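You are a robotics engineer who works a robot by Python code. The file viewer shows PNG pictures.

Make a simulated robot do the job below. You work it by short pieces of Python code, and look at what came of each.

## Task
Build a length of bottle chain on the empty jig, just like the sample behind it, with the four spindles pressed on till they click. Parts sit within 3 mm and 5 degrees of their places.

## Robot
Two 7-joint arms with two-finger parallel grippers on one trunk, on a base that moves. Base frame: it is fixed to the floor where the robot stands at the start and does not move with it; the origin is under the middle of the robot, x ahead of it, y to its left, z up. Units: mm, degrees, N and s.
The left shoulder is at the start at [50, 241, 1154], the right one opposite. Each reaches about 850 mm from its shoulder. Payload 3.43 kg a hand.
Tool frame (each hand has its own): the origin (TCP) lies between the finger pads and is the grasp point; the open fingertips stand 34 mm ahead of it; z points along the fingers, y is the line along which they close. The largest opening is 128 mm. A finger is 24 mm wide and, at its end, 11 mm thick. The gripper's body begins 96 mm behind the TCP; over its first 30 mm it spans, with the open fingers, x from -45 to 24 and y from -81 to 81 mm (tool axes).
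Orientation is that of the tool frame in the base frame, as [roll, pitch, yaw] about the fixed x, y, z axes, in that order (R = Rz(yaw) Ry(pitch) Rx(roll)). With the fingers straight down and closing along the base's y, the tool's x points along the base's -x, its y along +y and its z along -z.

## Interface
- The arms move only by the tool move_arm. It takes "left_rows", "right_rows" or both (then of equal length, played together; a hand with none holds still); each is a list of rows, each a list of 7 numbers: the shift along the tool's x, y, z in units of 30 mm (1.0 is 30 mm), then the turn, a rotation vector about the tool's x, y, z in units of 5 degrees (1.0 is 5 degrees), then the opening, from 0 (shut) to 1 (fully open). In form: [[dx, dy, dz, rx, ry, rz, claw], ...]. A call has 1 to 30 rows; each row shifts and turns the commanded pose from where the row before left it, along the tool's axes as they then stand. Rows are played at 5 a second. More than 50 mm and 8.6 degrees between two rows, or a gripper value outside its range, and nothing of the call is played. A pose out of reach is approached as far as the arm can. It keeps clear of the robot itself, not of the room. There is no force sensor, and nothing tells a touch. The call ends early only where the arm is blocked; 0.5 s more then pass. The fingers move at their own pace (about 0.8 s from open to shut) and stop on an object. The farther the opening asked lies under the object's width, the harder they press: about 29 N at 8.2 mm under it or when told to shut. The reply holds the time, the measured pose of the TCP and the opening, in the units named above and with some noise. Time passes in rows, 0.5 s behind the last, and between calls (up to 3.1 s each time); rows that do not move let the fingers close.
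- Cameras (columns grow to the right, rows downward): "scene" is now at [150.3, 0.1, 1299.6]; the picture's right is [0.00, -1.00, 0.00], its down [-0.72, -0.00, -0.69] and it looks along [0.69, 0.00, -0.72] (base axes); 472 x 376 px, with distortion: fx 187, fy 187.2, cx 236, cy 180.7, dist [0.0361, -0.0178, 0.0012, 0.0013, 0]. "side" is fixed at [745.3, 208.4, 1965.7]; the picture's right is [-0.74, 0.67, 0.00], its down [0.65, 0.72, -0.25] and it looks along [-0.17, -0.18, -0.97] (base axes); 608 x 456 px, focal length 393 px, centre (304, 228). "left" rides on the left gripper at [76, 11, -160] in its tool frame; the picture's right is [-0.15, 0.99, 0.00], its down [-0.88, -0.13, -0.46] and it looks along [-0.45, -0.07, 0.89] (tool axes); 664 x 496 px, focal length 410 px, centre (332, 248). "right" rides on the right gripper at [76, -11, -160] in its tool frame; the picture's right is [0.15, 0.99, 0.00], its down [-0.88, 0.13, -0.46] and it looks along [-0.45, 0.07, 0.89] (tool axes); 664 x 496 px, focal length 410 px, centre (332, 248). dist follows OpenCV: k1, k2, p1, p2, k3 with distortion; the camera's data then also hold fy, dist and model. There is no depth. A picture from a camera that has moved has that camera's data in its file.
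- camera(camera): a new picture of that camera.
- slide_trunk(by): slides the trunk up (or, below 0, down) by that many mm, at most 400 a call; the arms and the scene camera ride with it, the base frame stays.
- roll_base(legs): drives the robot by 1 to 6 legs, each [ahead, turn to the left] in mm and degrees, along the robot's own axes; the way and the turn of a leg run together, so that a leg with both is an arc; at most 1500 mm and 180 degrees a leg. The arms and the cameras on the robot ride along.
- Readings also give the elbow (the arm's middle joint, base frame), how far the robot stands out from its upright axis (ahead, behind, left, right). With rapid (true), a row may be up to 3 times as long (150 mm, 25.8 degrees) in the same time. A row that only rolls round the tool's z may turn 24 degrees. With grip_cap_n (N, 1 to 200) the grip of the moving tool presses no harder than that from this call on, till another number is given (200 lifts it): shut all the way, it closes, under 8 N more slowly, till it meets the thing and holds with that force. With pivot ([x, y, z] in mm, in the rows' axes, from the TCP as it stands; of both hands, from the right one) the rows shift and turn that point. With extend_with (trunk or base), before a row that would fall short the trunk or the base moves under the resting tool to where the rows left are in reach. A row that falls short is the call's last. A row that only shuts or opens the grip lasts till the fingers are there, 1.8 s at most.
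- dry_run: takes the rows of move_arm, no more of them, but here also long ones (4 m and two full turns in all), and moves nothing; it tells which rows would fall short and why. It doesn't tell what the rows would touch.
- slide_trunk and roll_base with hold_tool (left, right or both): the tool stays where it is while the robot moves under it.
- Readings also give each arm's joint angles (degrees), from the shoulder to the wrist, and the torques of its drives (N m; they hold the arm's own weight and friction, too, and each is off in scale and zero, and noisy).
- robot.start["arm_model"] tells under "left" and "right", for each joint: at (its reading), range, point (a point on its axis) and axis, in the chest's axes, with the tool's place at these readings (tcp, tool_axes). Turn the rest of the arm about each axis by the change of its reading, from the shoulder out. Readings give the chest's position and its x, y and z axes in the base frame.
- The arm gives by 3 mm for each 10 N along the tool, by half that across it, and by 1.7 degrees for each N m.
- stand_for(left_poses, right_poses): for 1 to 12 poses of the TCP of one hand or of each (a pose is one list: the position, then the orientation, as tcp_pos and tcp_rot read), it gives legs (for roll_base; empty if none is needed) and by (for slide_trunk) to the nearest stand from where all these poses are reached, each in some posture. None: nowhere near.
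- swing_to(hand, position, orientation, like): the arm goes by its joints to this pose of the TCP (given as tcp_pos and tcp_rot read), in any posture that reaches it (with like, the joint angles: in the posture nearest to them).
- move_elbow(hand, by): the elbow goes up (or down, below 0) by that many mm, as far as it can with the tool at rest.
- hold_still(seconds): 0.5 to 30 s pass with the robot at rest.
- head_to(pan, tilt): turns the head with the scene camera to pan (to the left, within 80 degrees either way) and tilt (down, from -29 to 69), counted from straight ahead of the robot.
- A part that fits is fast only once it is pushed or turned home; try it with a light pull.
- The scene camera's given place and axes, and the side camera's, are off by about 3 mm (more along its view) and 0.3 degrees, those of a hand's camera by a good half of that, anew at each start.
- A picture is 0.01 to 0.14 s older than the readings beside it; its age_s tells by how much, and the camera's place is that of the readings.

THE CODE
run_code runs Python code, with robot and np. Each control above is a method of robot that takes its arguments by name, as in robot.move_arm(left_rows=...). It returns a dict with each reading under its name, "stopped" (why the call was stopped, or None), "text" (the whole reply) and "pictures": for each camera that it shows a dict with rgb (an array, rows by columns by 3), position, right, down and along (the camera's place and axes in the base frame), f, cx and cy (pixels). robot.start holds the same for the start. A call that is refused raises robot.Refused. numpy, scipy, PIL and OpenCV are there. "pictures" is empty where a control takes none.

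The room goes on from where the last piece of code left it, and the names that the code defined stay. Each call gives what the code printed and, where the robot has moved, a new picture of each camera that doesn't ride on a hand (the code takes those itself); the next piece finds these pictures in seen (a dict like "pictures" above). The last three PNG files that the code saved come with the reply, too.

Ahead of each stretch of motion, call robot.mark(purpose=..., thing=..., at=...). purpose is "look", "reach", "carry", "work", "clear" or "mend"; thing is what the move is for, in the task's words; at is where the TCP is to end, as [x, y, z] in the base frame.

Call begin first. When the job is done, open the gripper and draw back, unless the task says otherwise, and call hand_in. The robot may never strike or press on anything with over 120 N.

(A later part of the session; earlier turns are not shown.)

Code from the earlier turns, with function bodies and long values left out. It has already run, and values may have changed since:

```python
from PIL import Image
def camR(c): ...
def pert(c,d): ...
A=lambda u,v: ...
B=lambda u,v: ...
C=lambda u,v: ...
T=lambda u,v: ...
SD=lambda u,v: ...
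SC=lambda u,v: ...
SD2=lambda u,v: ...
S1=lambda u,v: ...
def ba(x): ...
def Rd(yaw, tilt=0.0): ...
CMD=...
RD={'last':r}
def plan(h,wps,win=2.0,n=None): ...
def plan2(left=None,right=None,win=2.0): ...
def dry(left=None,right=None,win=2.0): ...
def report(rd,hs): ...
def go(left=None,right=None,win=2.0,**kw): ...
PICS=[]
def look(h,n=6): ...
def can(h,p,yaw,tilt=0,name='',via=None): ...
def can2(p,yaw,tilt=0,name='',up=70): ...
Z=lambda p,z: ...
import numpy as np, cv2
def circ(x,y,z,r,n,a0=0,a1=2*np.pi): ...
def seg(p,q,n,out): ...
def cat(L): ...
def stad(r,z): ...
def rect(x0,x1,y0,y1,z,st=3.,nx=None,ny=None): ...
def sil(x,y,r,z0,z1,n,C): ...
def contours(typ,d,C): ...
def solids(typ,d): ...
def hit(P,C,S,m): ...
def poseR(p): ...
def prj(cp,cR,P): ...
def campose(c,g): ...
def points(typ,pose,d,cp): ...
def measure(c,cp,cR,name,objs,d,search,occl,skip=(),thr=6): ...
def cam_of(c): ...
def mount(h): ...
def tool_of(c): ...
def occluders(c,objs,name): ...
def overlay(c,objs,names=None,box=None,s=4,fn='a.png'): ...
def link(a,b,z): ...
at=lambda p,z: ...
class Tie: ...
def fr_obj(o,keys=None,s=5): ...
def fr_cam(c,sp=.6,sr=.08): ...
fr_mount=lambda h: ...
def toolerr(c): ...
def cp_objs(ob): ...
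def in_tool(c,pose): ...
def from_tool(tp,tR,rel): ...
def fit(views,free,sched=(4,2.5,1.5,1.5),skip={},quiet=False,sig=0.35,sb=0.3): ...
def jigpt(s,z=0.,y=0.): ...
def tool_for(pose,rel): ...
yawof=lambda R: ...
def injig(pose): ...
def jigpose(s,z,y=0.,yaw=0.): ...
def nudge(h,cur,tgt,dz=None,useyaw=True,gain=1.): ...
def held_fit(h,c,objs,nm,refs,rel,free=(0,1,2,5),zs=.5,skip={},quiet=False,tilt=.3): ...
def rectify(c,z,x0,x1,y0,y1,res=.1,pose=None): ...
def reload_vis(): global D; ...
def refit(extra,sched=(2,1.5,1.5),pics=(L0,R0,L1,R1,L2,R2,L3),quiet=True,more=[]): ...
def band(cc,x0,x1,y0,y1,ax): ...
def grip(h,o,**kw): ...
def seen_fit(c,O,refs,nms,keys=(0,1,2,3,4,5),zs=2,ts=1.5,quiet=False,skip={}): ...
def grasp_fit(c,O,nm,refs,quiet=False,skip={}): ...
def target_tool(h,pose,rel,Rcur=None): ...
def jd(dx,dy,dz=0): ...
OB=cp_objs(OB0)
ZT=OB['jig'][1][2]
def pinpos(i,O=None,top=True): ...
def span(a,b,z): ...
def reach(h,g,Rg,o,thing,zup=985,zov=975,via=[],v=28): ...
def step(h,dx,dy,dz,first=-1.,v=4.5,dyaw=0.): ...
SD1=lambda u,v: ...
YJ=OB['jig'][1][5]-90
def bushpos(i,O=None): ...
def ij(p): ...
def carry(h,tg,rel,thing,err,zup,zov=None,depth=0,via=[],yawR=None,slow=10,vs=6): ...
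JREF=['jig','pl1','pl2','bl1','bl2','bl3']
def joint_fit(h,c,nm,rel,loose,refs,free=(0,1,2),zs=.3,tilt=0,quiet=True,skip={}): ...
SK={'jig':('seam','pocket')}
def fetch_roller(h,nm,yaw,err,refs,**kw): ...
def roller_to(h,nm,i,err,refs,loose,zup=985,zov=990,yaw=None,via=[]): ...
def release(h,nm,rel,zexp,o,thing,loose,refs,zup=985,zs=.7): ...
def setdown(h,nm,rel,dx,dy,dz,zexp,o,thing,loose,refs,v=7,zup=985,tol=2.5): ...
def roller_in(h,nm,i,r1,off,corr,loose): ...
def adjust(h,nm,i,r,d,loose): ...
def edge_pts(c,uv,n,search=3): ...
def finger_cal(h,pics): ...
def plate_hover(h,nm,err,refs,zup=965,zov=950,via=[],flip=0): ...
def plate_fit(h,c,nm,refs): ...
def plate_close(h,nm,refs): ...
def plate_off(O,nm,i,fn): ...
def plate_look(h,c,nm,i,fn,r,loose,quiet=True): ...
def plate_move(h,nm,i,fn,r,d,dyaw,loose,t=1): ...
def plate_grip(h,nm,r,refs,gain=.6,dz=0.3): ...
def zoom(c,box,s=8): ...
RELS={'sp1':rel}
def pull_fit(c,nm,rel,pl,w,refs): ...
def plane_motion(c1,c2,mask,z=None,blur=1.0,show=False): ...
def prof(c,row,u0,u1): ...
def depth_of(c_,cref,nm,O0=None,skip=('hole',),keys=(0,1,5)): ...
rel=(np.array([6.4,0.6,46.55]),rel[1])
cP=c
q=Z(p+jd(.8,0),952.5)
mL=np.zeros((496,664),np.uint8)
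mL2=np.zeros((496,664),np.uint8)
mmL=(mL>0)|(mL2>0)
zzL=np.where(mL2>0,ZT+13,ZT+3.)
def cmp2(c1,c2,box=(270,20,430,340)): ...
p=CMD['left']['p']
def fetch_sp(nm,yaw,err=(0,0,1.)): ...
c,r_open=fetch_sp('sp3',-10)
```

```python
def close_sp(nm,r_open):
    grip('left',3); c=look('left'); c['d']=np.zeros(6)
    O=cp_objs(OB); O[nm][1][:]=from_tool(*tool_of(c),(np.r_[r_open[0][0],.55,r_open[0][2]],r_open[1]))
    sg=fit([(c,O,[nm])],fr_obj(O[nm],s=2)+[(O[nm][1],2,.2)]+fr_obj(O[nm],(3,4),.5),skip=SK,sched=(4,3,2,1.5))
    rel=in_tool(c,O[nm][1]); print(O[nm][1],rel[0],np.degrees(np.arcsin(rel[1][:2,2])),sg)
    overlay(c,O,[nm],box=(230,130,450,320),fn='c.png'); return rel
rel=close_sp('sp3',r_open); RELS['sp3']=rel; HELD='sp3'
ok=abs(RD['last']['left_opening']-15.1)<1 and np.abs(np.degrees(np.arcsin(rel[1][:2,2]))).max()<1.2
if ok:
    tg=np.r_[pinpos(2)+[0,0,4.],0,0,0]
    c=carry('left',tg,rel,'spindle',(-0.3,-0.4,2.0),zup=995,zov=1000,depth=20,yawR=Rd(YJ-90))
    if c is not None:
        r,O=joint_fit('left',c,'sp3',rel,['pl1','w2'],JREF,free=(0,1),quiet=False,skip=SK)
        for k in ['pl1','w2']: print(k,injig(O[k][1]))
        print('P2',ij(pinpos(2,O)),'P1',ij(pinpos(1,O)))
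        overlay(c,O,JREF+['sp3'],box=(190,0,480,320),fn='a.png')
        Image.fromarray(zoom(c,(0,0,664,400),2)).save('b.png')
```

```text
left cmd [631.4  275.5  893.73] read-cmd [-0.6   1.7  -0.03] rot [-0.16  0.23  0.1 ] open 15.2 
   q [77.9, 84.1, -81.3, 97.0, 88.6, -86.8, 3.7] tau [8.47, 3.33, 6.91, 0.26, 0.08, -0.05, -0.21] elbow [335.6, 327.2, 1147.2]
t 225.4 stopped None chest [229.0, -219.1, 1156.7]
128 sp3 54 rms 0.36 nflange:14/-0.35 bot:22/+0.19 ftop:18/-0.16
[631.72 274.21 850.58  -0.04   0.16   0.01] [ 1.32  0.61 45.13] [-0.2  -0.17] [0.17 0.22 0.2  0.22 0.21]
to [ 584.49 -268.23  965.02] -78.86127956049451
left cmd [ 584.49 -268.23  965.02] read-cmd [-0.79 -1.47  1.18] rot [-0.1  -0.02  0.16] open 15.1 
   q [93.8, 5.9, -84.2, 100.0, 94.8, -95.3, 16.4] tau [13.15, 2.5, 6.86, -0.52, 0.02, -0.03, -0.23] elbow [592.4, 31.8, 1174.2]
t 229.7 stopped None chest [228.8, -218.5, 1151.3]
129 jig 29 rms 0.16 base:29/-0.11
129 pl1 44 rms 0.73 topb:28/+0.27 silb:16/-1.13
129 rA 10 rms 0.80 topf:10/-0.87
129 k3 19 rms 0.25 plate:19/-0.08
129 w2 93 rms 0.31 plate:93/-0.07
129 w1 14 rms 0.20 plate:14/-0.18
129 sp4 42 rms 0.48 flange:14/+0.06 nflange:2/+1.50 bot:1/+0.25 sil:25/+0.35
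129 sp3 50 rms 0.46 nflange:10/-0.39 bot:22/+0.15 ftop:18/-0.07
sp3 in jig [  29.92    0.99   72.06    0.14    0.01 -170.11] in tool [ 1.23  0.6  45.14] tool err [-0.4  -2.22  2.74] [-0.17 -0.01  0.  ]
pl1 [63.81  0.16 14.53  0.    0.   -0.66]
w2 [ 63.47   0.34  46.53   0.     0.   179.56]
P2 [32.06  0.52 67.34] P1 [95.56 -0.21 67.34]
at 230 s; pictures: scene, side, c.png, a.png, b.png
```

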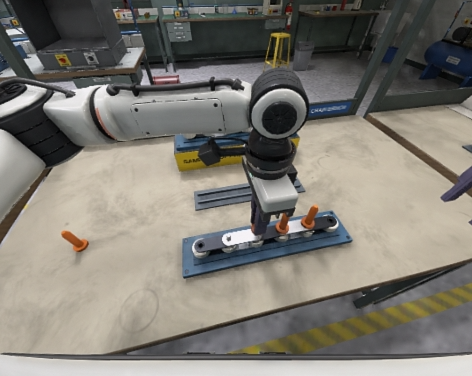

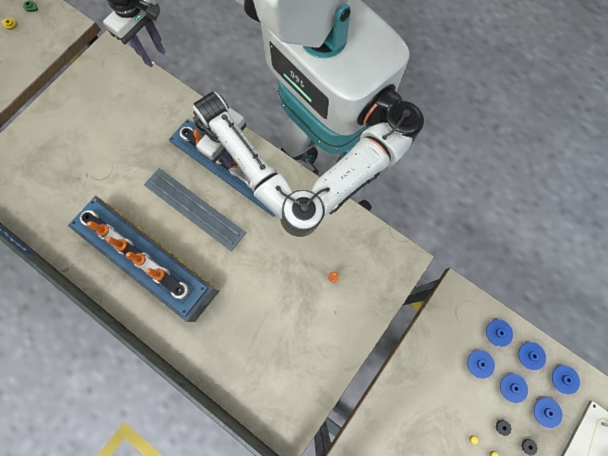

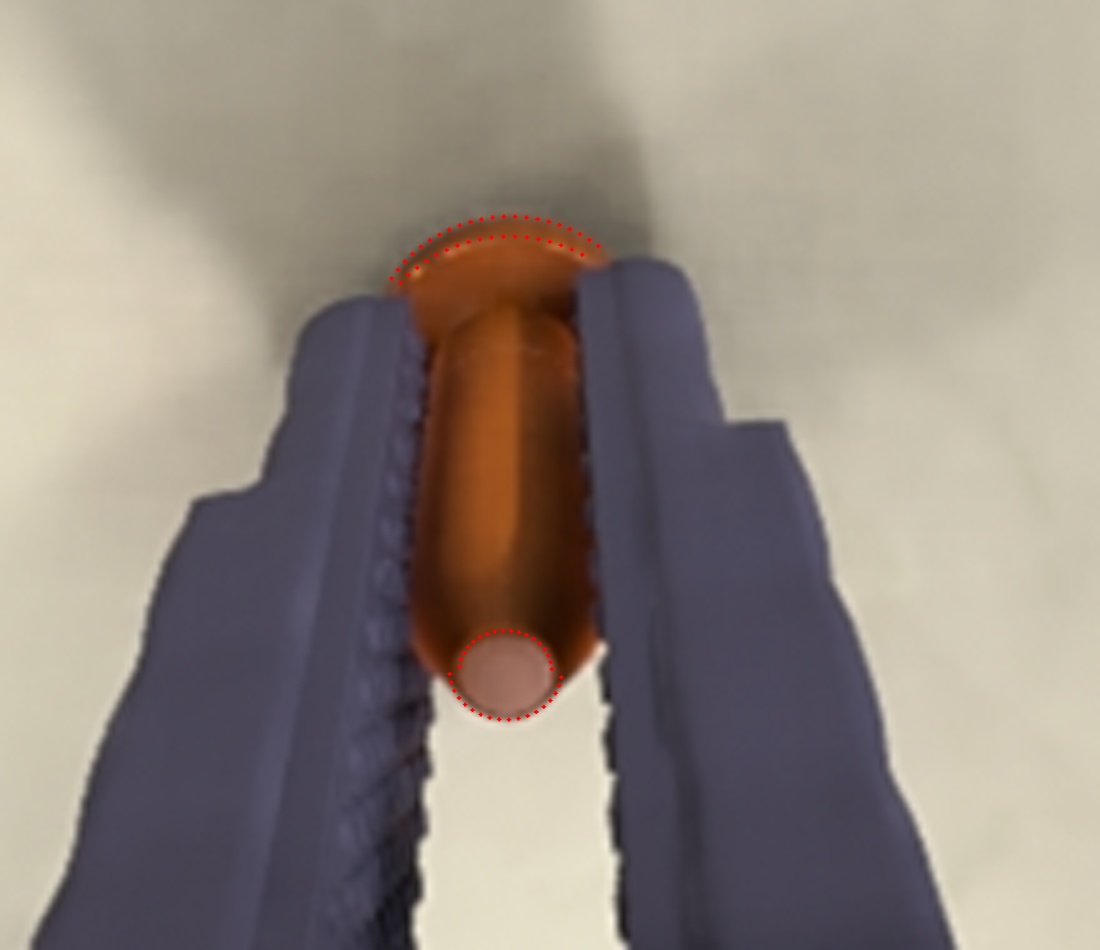

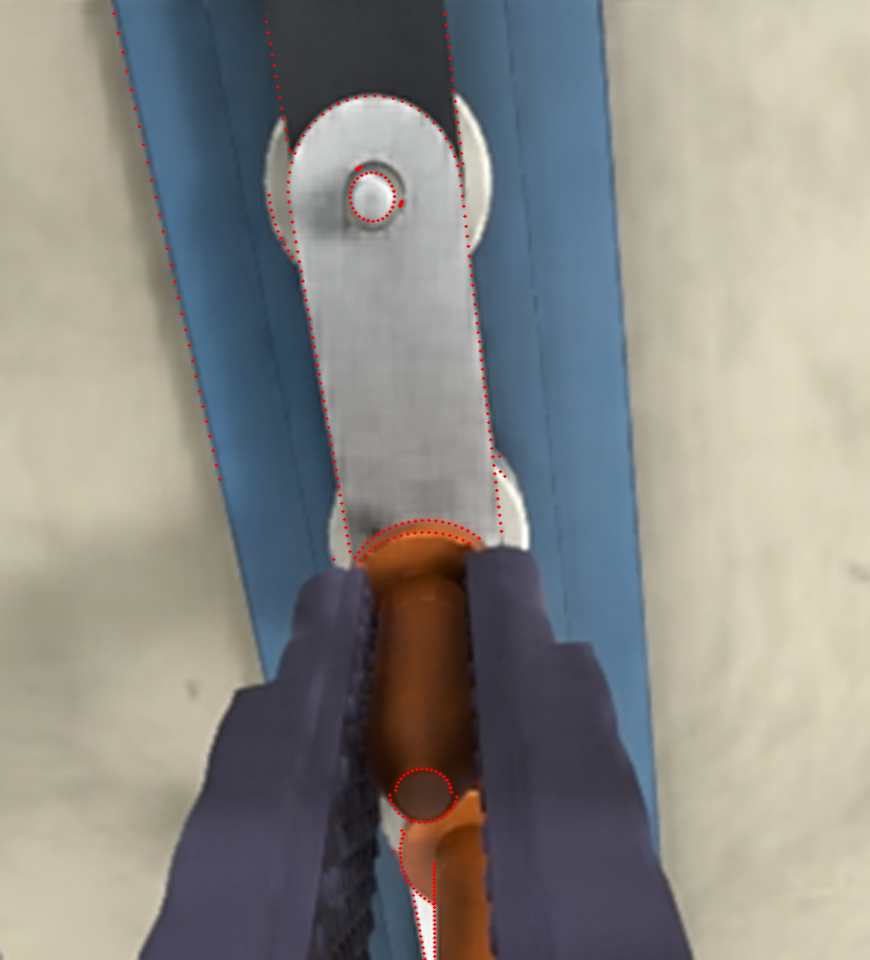

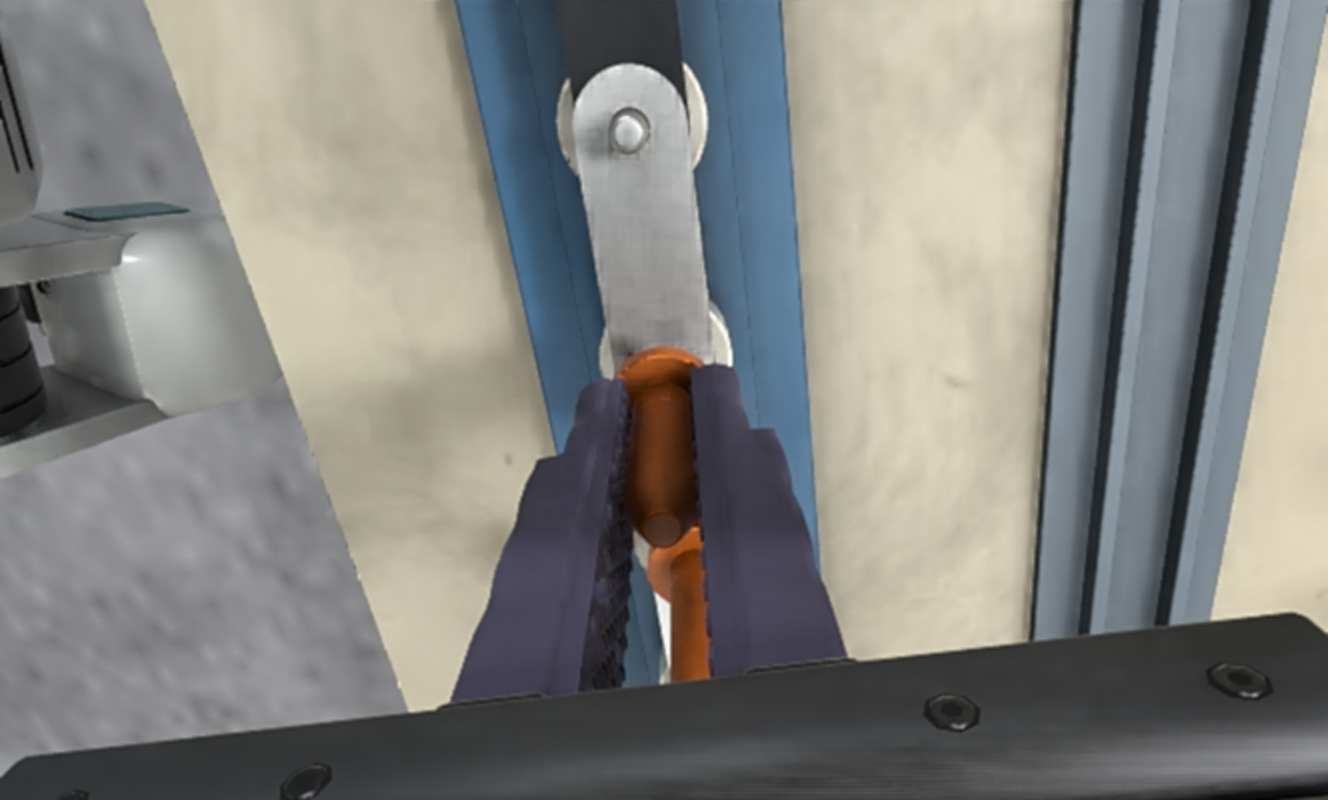

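```python
p=CMD['left']['p']; robot.mark(purpose='carry',thing='spindle',at=[float(x) for x in p+jd(1.7,-.4,-20.5)])
c=step('left',1.7,-.4,-8.5,v=3.8)
r,O=joint_fit('left',c,'sp3',rel,['pl1','w2'],JREF,free=(0,1,2),zs=.5,quiet=True,skip=SK)
for k in ['pl1','w2']: print(k,injig(O[k][1]))
print('P2',ij(pinpos(2,O)),'P1',ij(pinpos(1,O)))
overlay(c,O,JREF+['sp3'],box=(190,0,480,320),fn='a.png')
```

```text
left cmd [ 584.56 -266.48  956.52] read-cmd [ 1.24 -0.62  2.28] rot [-0.22  0.06  0.16] open 15.1 
   q [92.7, 6.6, -85.6, 100.6, 93.7, -93.8, 16.1] tau [13.07, 3.25, 6.17, 0.01, -0.26, -0.49, -0.23] elbow [594.2, 33.2, 1171.8]
t 230.7 stopped None chest [229.2, -218.1, 1154.7]
sp3 in jig [  32.23    0.24   62.09   -0.08   -0.17 -170.1 ] in tool [ 1.14  0.25 45.85] tool err [ 0.3  -1.2   1.98] [-0.41  0.17 -0.02]
pl1 [63.44 -0.17 14.53  0.    0.   -0.84]
w2 [ 63.72   0.17  46.53   0.     0.   179.63]
P2 [31.69  0.3  67.34] P1 [95.19 -0.63 67.34]
at 231 s; pictures: scene, side, a.png
```

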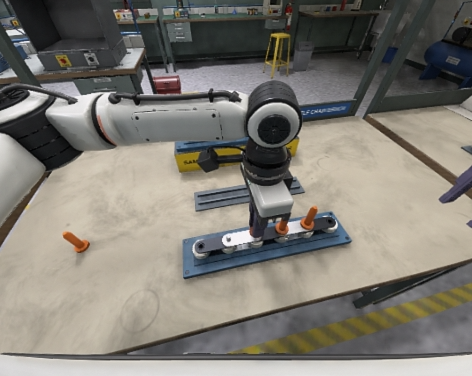

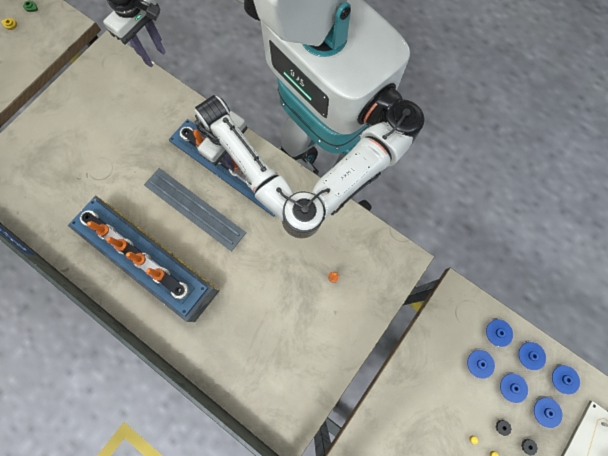

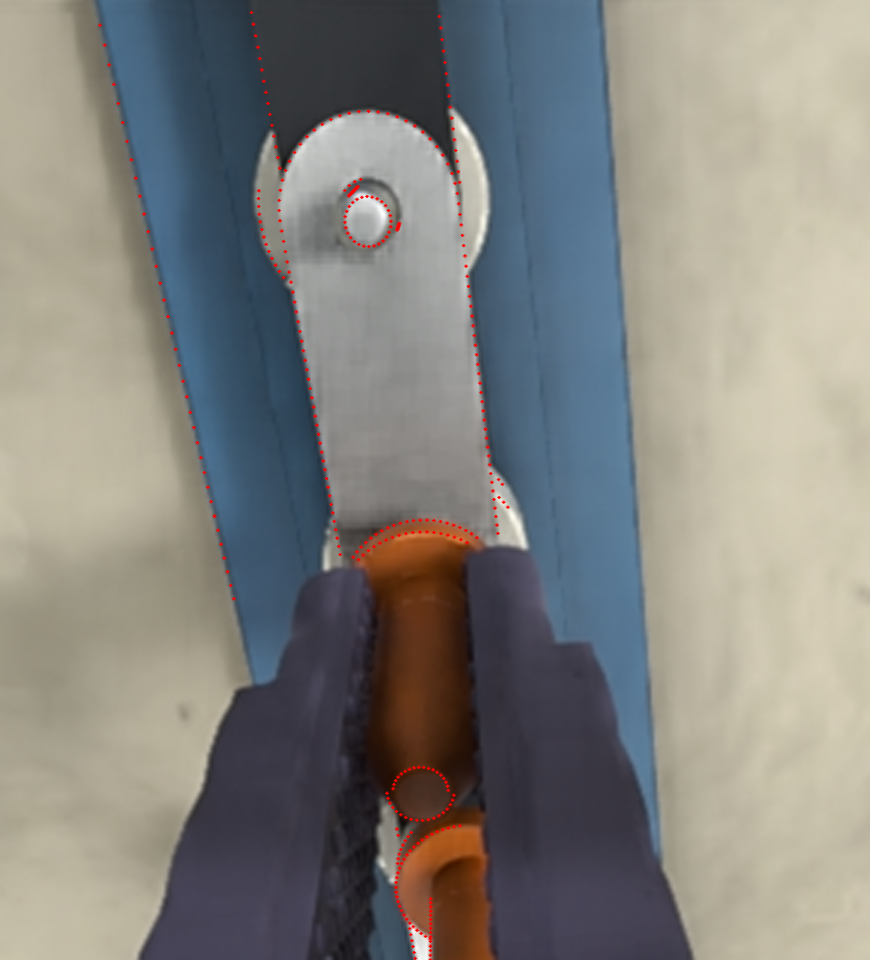

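```python
p=CMD['left']['p']; robot.mark(purpose='work',thing='spindle',at=[float(x) for x in p+jd(-.3,0,-11)])
go(left=[dict(p=p+jd(-.3,.1,-7.5),v=5),dict(p=p+jd(-.3,.1,-18),v=3)],win=0); c=look('left'); cP=c
r,O=joint_fit('left',c,'sp3',rel,['pl1','w2'],JREF,free=(0,1,2),zs=.3,quiet=False,skip=SK)
for k in ['pl1','w2']: print(k,injig(O[k][1]))
print('w2 in tool',depth_of(c,c,'w2'))
overlay(c,O,JREF+['sp3'],box=(190,0,480,320),fn='a.png')
Image.fromarray(zoom(c,(0,0,664,400),2)).save('b.png')
```

```text
left cmd [ 584.52 -266.79  938.52] read-cmd [ 1.88 -0.61  9.38] rot [ 0.02 -0.1   0.26] open 15.1 
   q [91.6, 6.5, -86.7, 100.7, 92.2, -93.2, 16.3] tau [7.68, 1.98, 1.21, -0.19, -0.24, -0.32, -0.25] elbow [591.1, 31.7, 1166.6]
t 232.3 stopped None chest [228.6, -219.1, 1155.2]
131 jig 35 rms 0.14 base:35/-0.06
131 pl1 45 rms 0.58 topb:23/+0.30 silb:22/+0.36
131 rA 13 rms 0.88 topf:13/-0.98
131 k3 18 rms 0.34 plate:18/+0.23
131 w2 94 rms 0.30 plate:89/+0.07 holea:5/-0.26
131 sp4 55 rms 0.46 flange:12/+0.08 nflange:18/+0.27 bot:16/-0.03 sil:9/+0.60
131 sp3 54 rms 0.42 nflange:15/-0.29 bot:22/+0.14 ftop:17/-0.22
sp3 in jig [  32.21    0.04   50.19    0.28    0.13 -169.98] in tool [ 1.14  0.52 45.47] tool err [ 0.12 -1.26  7.69] [ 0.01 -0.03  0.06]
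pl1 [63.51 -0.26 14.53  0.    0.   -0.89]
w2 [ 63.84  -0.08  46.53   0.     0.   179.83]
w2 in tool [32.75  0.66 49.68]
at 232 s; pictures: scene, side, a.png, b.png
```

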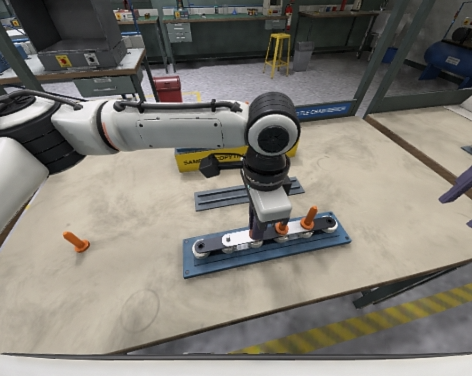

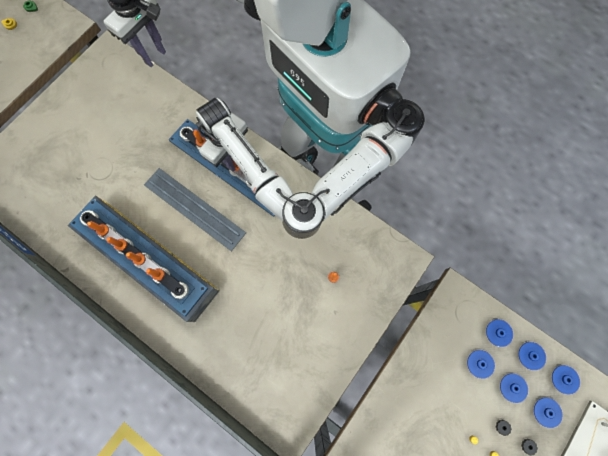

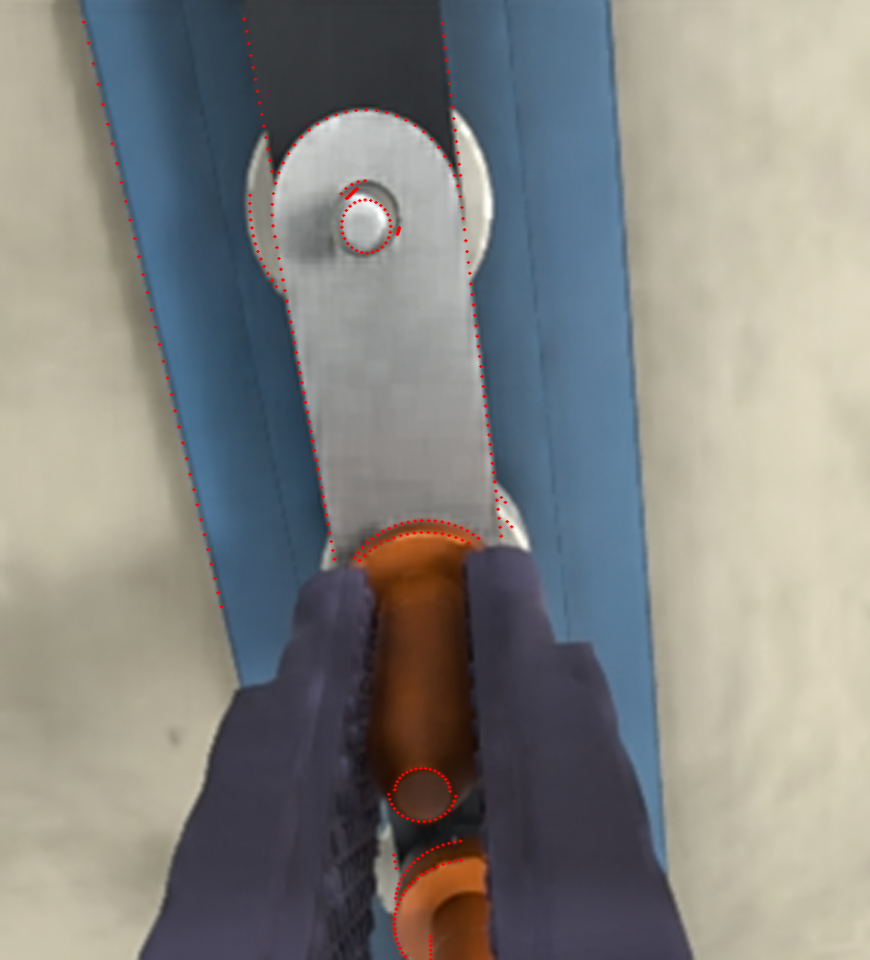

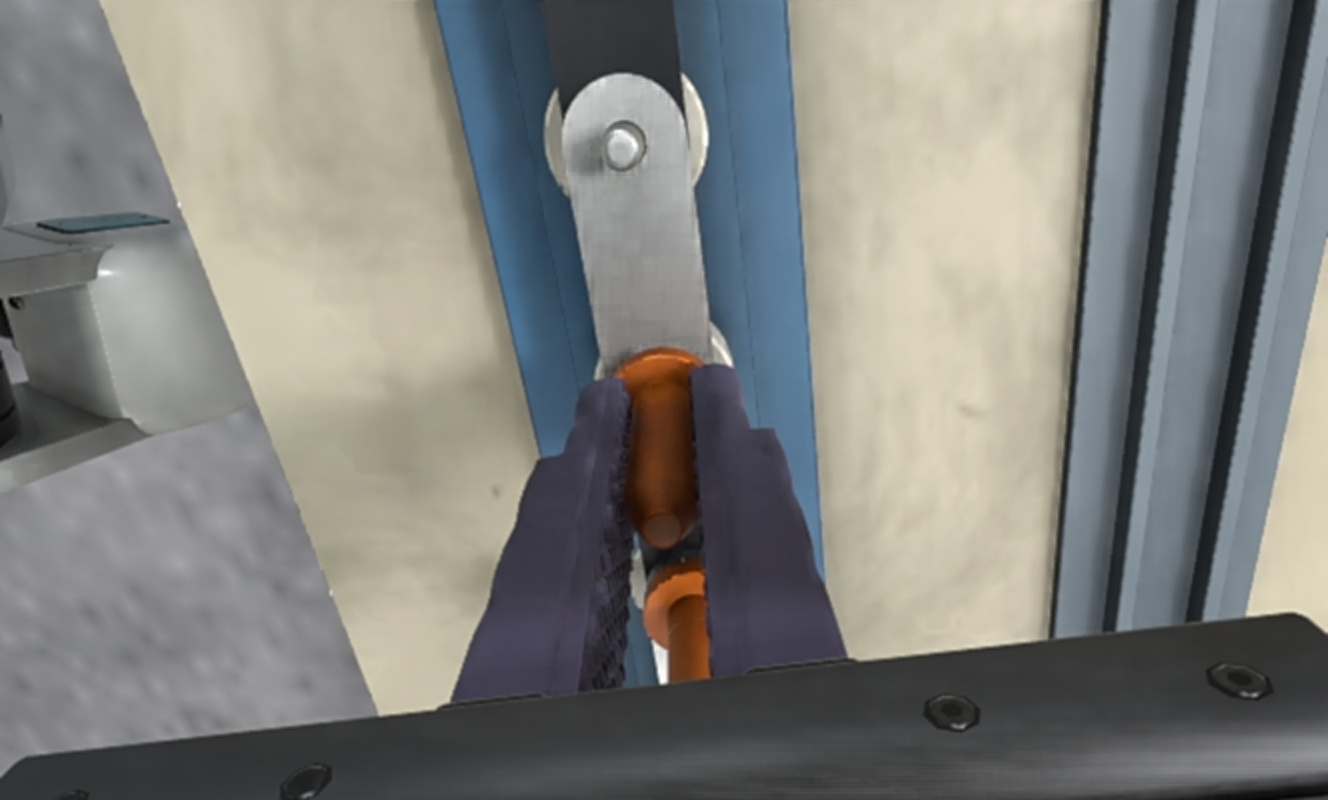

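```python
p=CMD['left']['p']; q=Z(p,951.5); robot.mark(purpose='work',thing='spindle',at=[float(x) for x in q])
go(left=[dict(p=q,v=3.3)],win=0); c=look('left')
mL=np.zeros((496,664),np.uint8)
cv2.fillPoly(mL,[np.array([[62,6],[212,6],[260,225],[228,310],[180,310]]),np.array([[402,6],[658,6],[658,110],[620,290],[420,300]])],1)
mL2=np.zeros((496,664),np.uint8)
cv2.fillPoly(mL2,[np.array([[213,6],[255,6],[282,195],[262,215]]),np.array([[362,6],[401,6],[412,220],[380,180]])],1)
mmL=(mL>0)|(mL2>0); zzL=np.where(mL2>0,ZT+13,ZT+3.)
plane_motion(cP,c,mmL,z=zzL)
print('w2 in tool',depth_of(cP,cP,'w2'),depth_of(c,cP,'w2'))
cmp2(cP,c)
```

```text
left cmd [ 584.52 -266.79  951.5 ] read-cmd [2.08 0.59 1.3 ] rot [-0.33  0.14  0.16] open 15.1 
   q [92.0, 6.9, -85.9, 101.1, 92.8, -93.5, 16.3] tau [13.91, 2.0, 6.23, -0.43, 0.37, -0.87, -0.23] elbow [592.2, 35.8, 1166.8]
t 233.5 stopped None chest [229.0, -219.1, 1155.5]
131 -> 132 tool move [0.1  0.68 5.51] rot [-0.39 -0.07  0.01] rms 0.0139 of 0.1186 read move [0.2 1.2 4.9]
w2 in tool [32.75  0.66 49.68] [32.52  0.49 54.58]
at 234 s; pictures: scene, side, b.png, a.png
```

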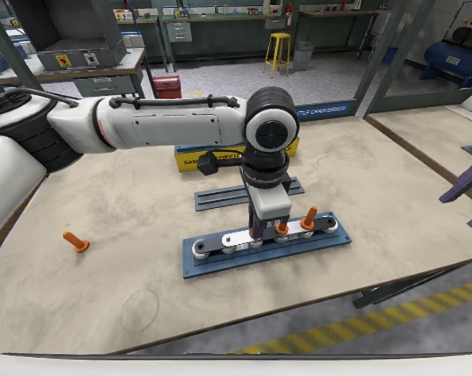

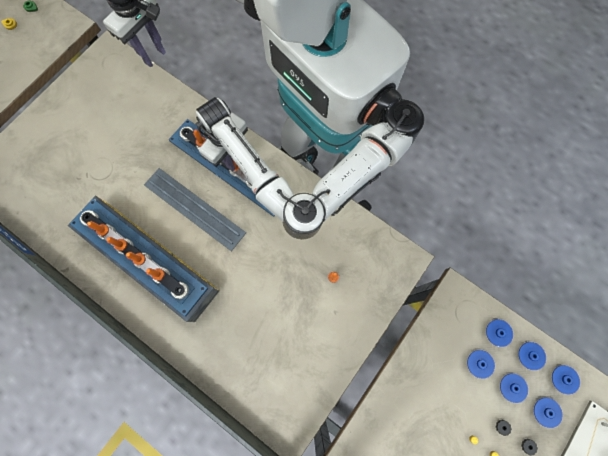

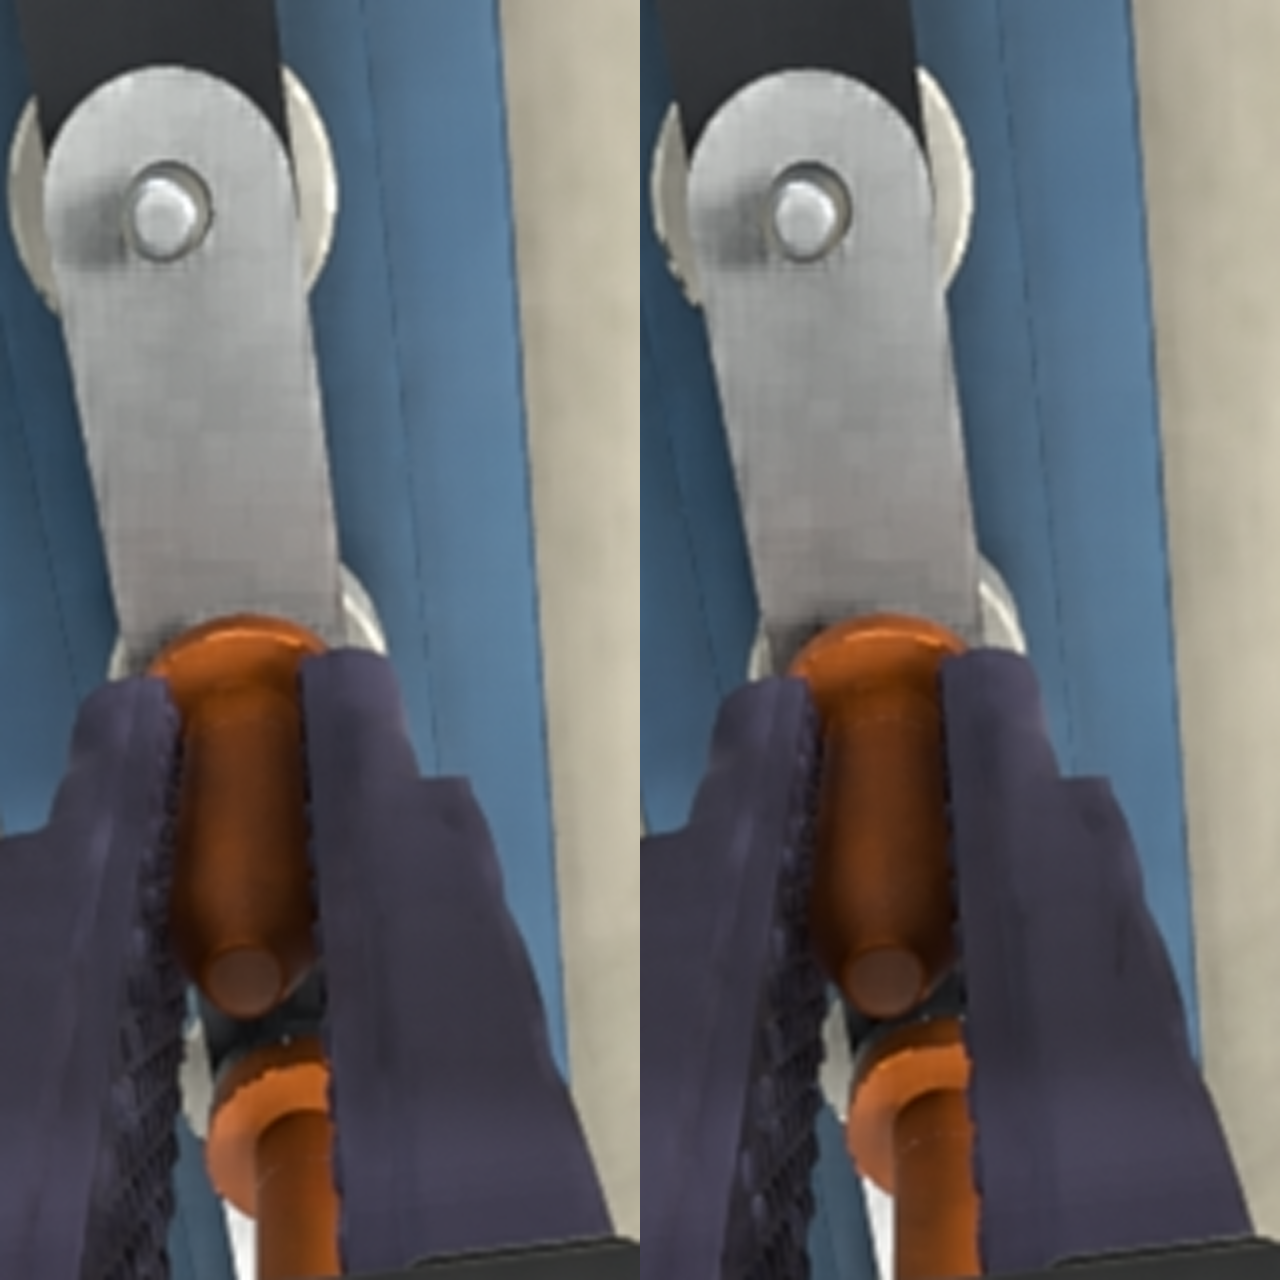

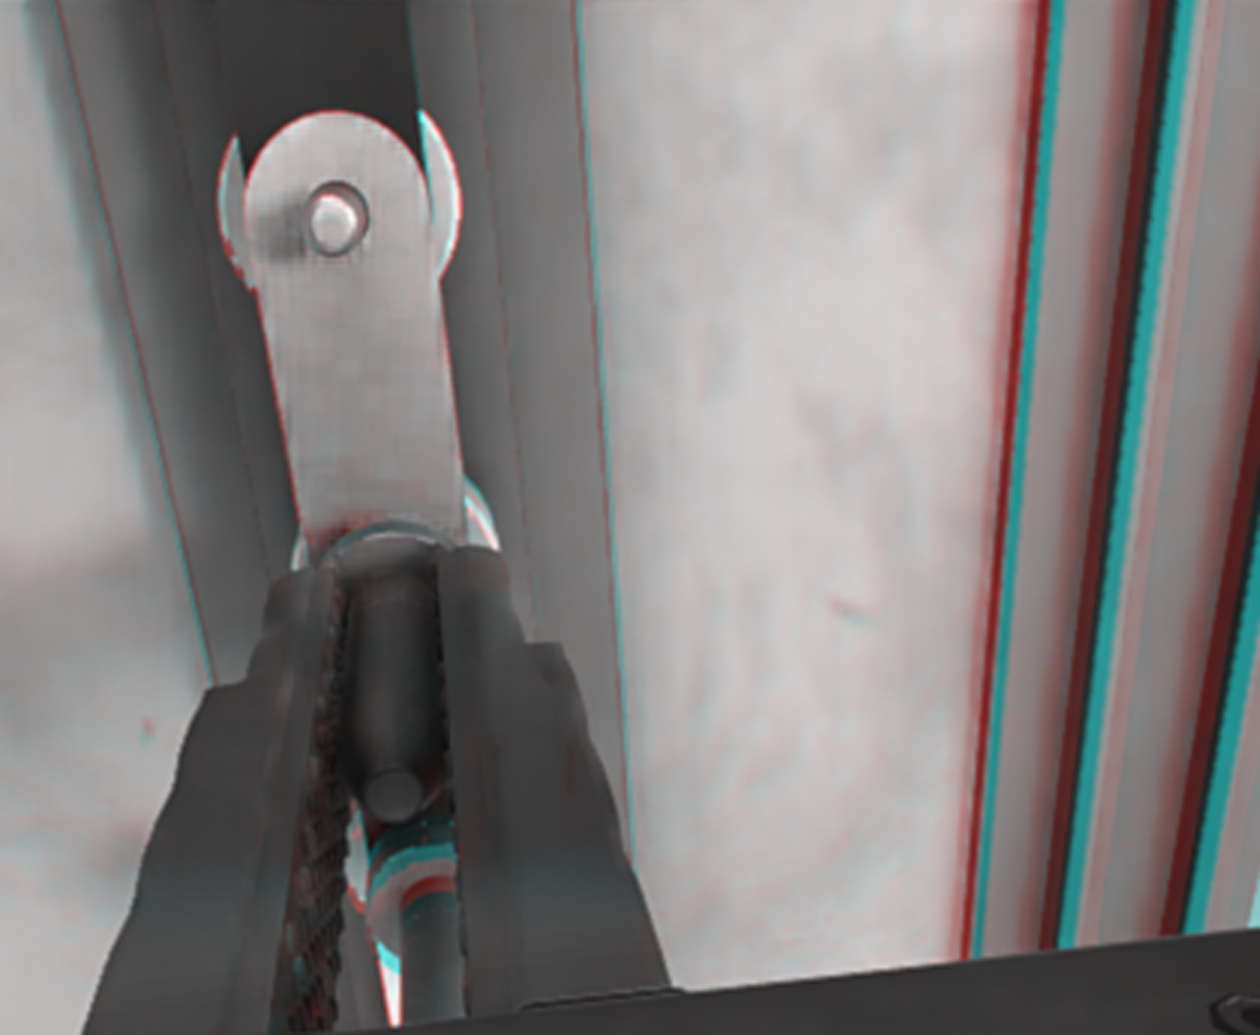

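```python
p=CMD['left']['p']; q=p+[0,0,14.5]; robot.mark(purpose='mend',thing='spindle',at=[float(x) for x in q])
go(left=[dict(p=q,v=7.3)],win=0); c=look('left')
r,O=joint_fit('left',c,'sp3',rel,['pl1','w2'],JREF,free=(0,1),quiet=False,skip=SK)
for k in ['pl1','w2']: print(k,injig(O[k][1]))
print('P2',ij(pinpos(2,O)),'P1',ij(pinpos(1,O)))
overlay(c,O,JREF+['sp3'],box=(190,0,480,320),fn='a.png')
for i in (129,130,131,132,133):
    print(i,'w2 in tool',depth_of(PICS[i],PICS[i if i!=132 else 131],'w2'))
```

```text
left cmd [ 584.52 -266.79  966.  ] read-cmd [0.38 1.39 2.5 ] rot [-0.14  0.18  0.16] open 15.1 
   q [93.4, 6.6, -84.4, 100.7, 94.5, -95.1, 16.5] tau [13.8, 2.13, 7.03, -0.33, 0.19, -0.16, -0.15] elbow [592.7, 35.2, 1178.3]
t 234.3 stopped None chest [229.2, -218.9, 1155.4]
133 jig 31 rms 0.18 base:31/+0.03
133 pl1 44 rms 0.71 topb:28/+0.40 silb:16/+0.41
133 rA 11 rms 0.53 topf:11/-0.54
133 k3 20 rms 0.35 plate:20/+0.28
133 w2 88 rms 0.35 plate:88/+0.03
133 w1 12 rms 0.14 plate:12/-0.11
133 sp4 47 rms 0.47 flange:14/+0.13 nflange:6/+0.55 bot:4/-0.04 sil:23/+0.28
133 sp3 50 rms 0.49 nflange:10/-0.61 bot:22/+0.01 ftop:18/-0.20
sp3 in jig [  32.98    0.8    71.07    0.15    0.02 -170.02] in tool [ 1.03  0.6  45.58] tool err [-0.86 -0.42  1.21] [-0.15  0.01 -0.03]
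pl1 [63.67 -0.28 14.53  0.    0.   -0.9 ]
w2 [ 63.71  -0.13  46.53   0.     0.   179.7 ]
P2 [31.92  0.22 67.34] P1 [95.41 -0.77 67.34]
129 w2 in tool [34.86  1.29 70.13]
130 w2 in tool [32.73  0.39 61.11]
131 w2 in tool [32.75  0.66 49.68]
132 w2 in tool [32.52  0.49 54.58]
133 w2 in tool [31.82  1.54 70.54]
at 234 s; pictures: scene, side, a.png
```

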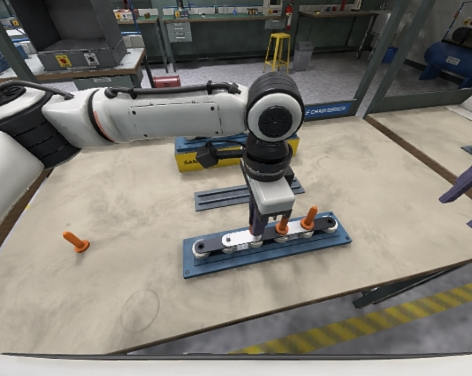

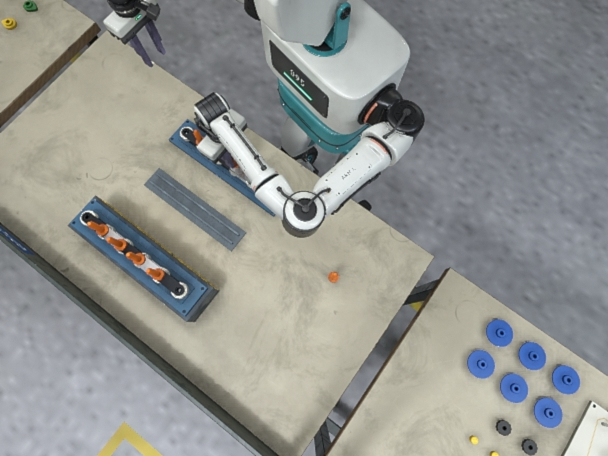

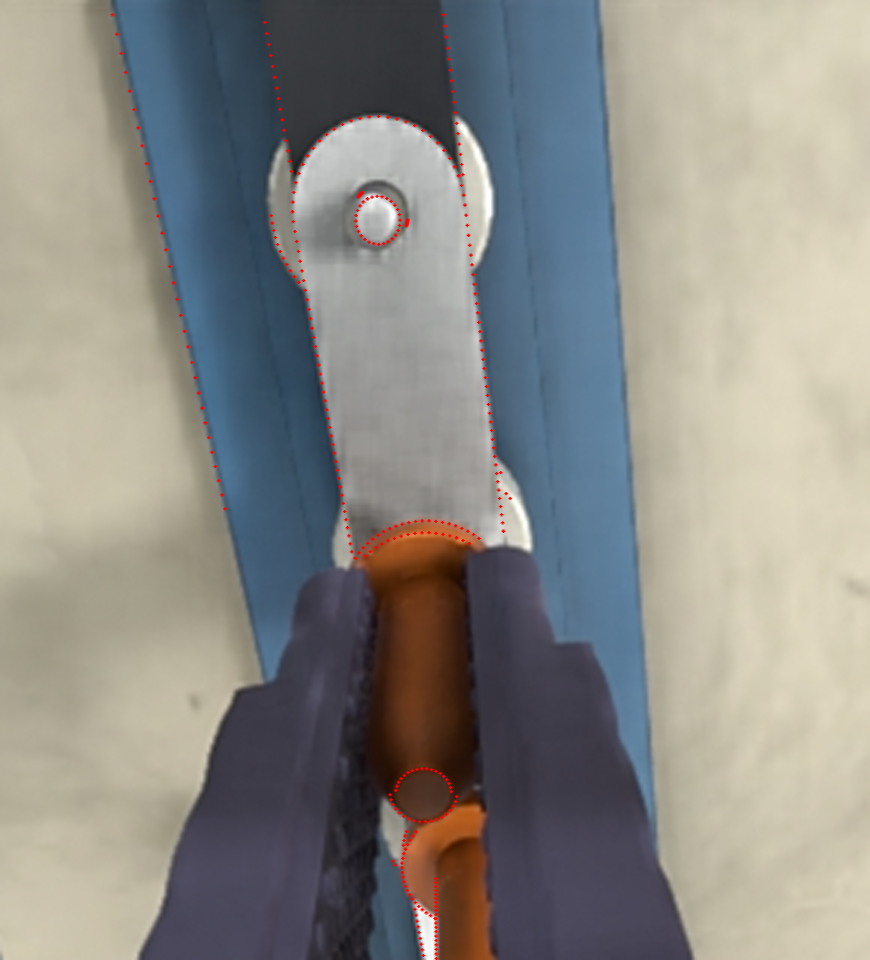

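```python
p=CMD['left']['p']; robot.mark(purpose='mend',thing='spindle',at=[float(x) for x in p+jd(-.7,-.3,-20)])
c=step('left',-.7,-.3,-9.5,v=4.3)
r,O=joint_fit('left',c,'sp3',rel,['pl1','w2'],JREF,free=(0,1,2),zs=.3,quiet=True,skip=SK)
print('P2',ij(pinpos(2,O)),'w2 in tool',depth_of(c,c,'w2'))
tq=RD['last']['left_joint torques']
if tq[0]>12.2 and tq[2]>5.6 and injig(O['sp3'][1])[2]<64.5:
    p=CMD['left']['p']
    go(left=[dict(p=p+[0,0,-7.5],v=5),dict(p=Z(p,935.5),v=3.4)],win=0); c=look('left'); cP=c
    r,O=joint_fit('left',c,'sp3',rel,['pl1','w2'],JREF,free=(0,1,2),zs=.3,quiet=True,skip=SK)
    print('P2',ij(pinpos(2,O)),'w2 in tool',depth_of(c,c,'w2'))
    plane_motion(PICS[131],c,mmL,z=zzL)
    cmp2(PICS[131],c)
```

```text
left cmd [ 584.95 -267.42  956.5 ] read-cmd [1.95 0.12 2.2 ] rot [-0.14  0.18  0.16] open 15.1 
   q [92.4, 6.5, -85.3, 100.6, 93.3, -94.3, 16.3] tau [13.03, 2.46, 6.92, 0.3, -0.07, -0.02, -0.21] elbow [591.1, 33.4, 1170.8]
t 235.2 stopped None chest [229.2, -218.8, 1155.4]
sp3 in jig [  31.85    0.34   61.85    0.12    0.04 -170.04] in tool [ 1.05  0.19 45.97] tool err [-0.16 -0.79  1.87] [-0.11  0.07 -0.04]
P2 [31.71  0.21 67.34] w2 in tool [33.08  0.66 61.39]
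left cmd [ 584.95 -267.42  935.5 ] read-cmd [ 0.45  0.02 11.4 ] rot [ 0.04 -0.2   0.16] open 15.1 
   q [91.2, 6.4, -86.3, 100.7, 91.9, -93.6, 16.4] tau [6.68, 2.61, -0.47, 0.16, -0.3, 0.1, -0.2] elbow [593.7, 33.3, 1165.2]
t 236.6 stopped None chest [227.6, -218.8, 1154.7]
sp3 in jig [  32.05    0.14   50.18    0.33    0.03 -169.95] in tool [ 1.08  0.43 45.68] tool err [-0.38 -0.67 10.91] [-0.06 -0.12  0.06]
P2 [31.74  0.19 67.34] w2 in tool [32.9   0.75 49.52]
131 -> 135 tool move [-0.06 -0.15  0.04] rot [-0.06 -0.06 -0.05] rms 0.0044 of 0.1186 read move [-1.  0. -1.]
at 237 s; pictures: scene, side, b.png, a.png
```

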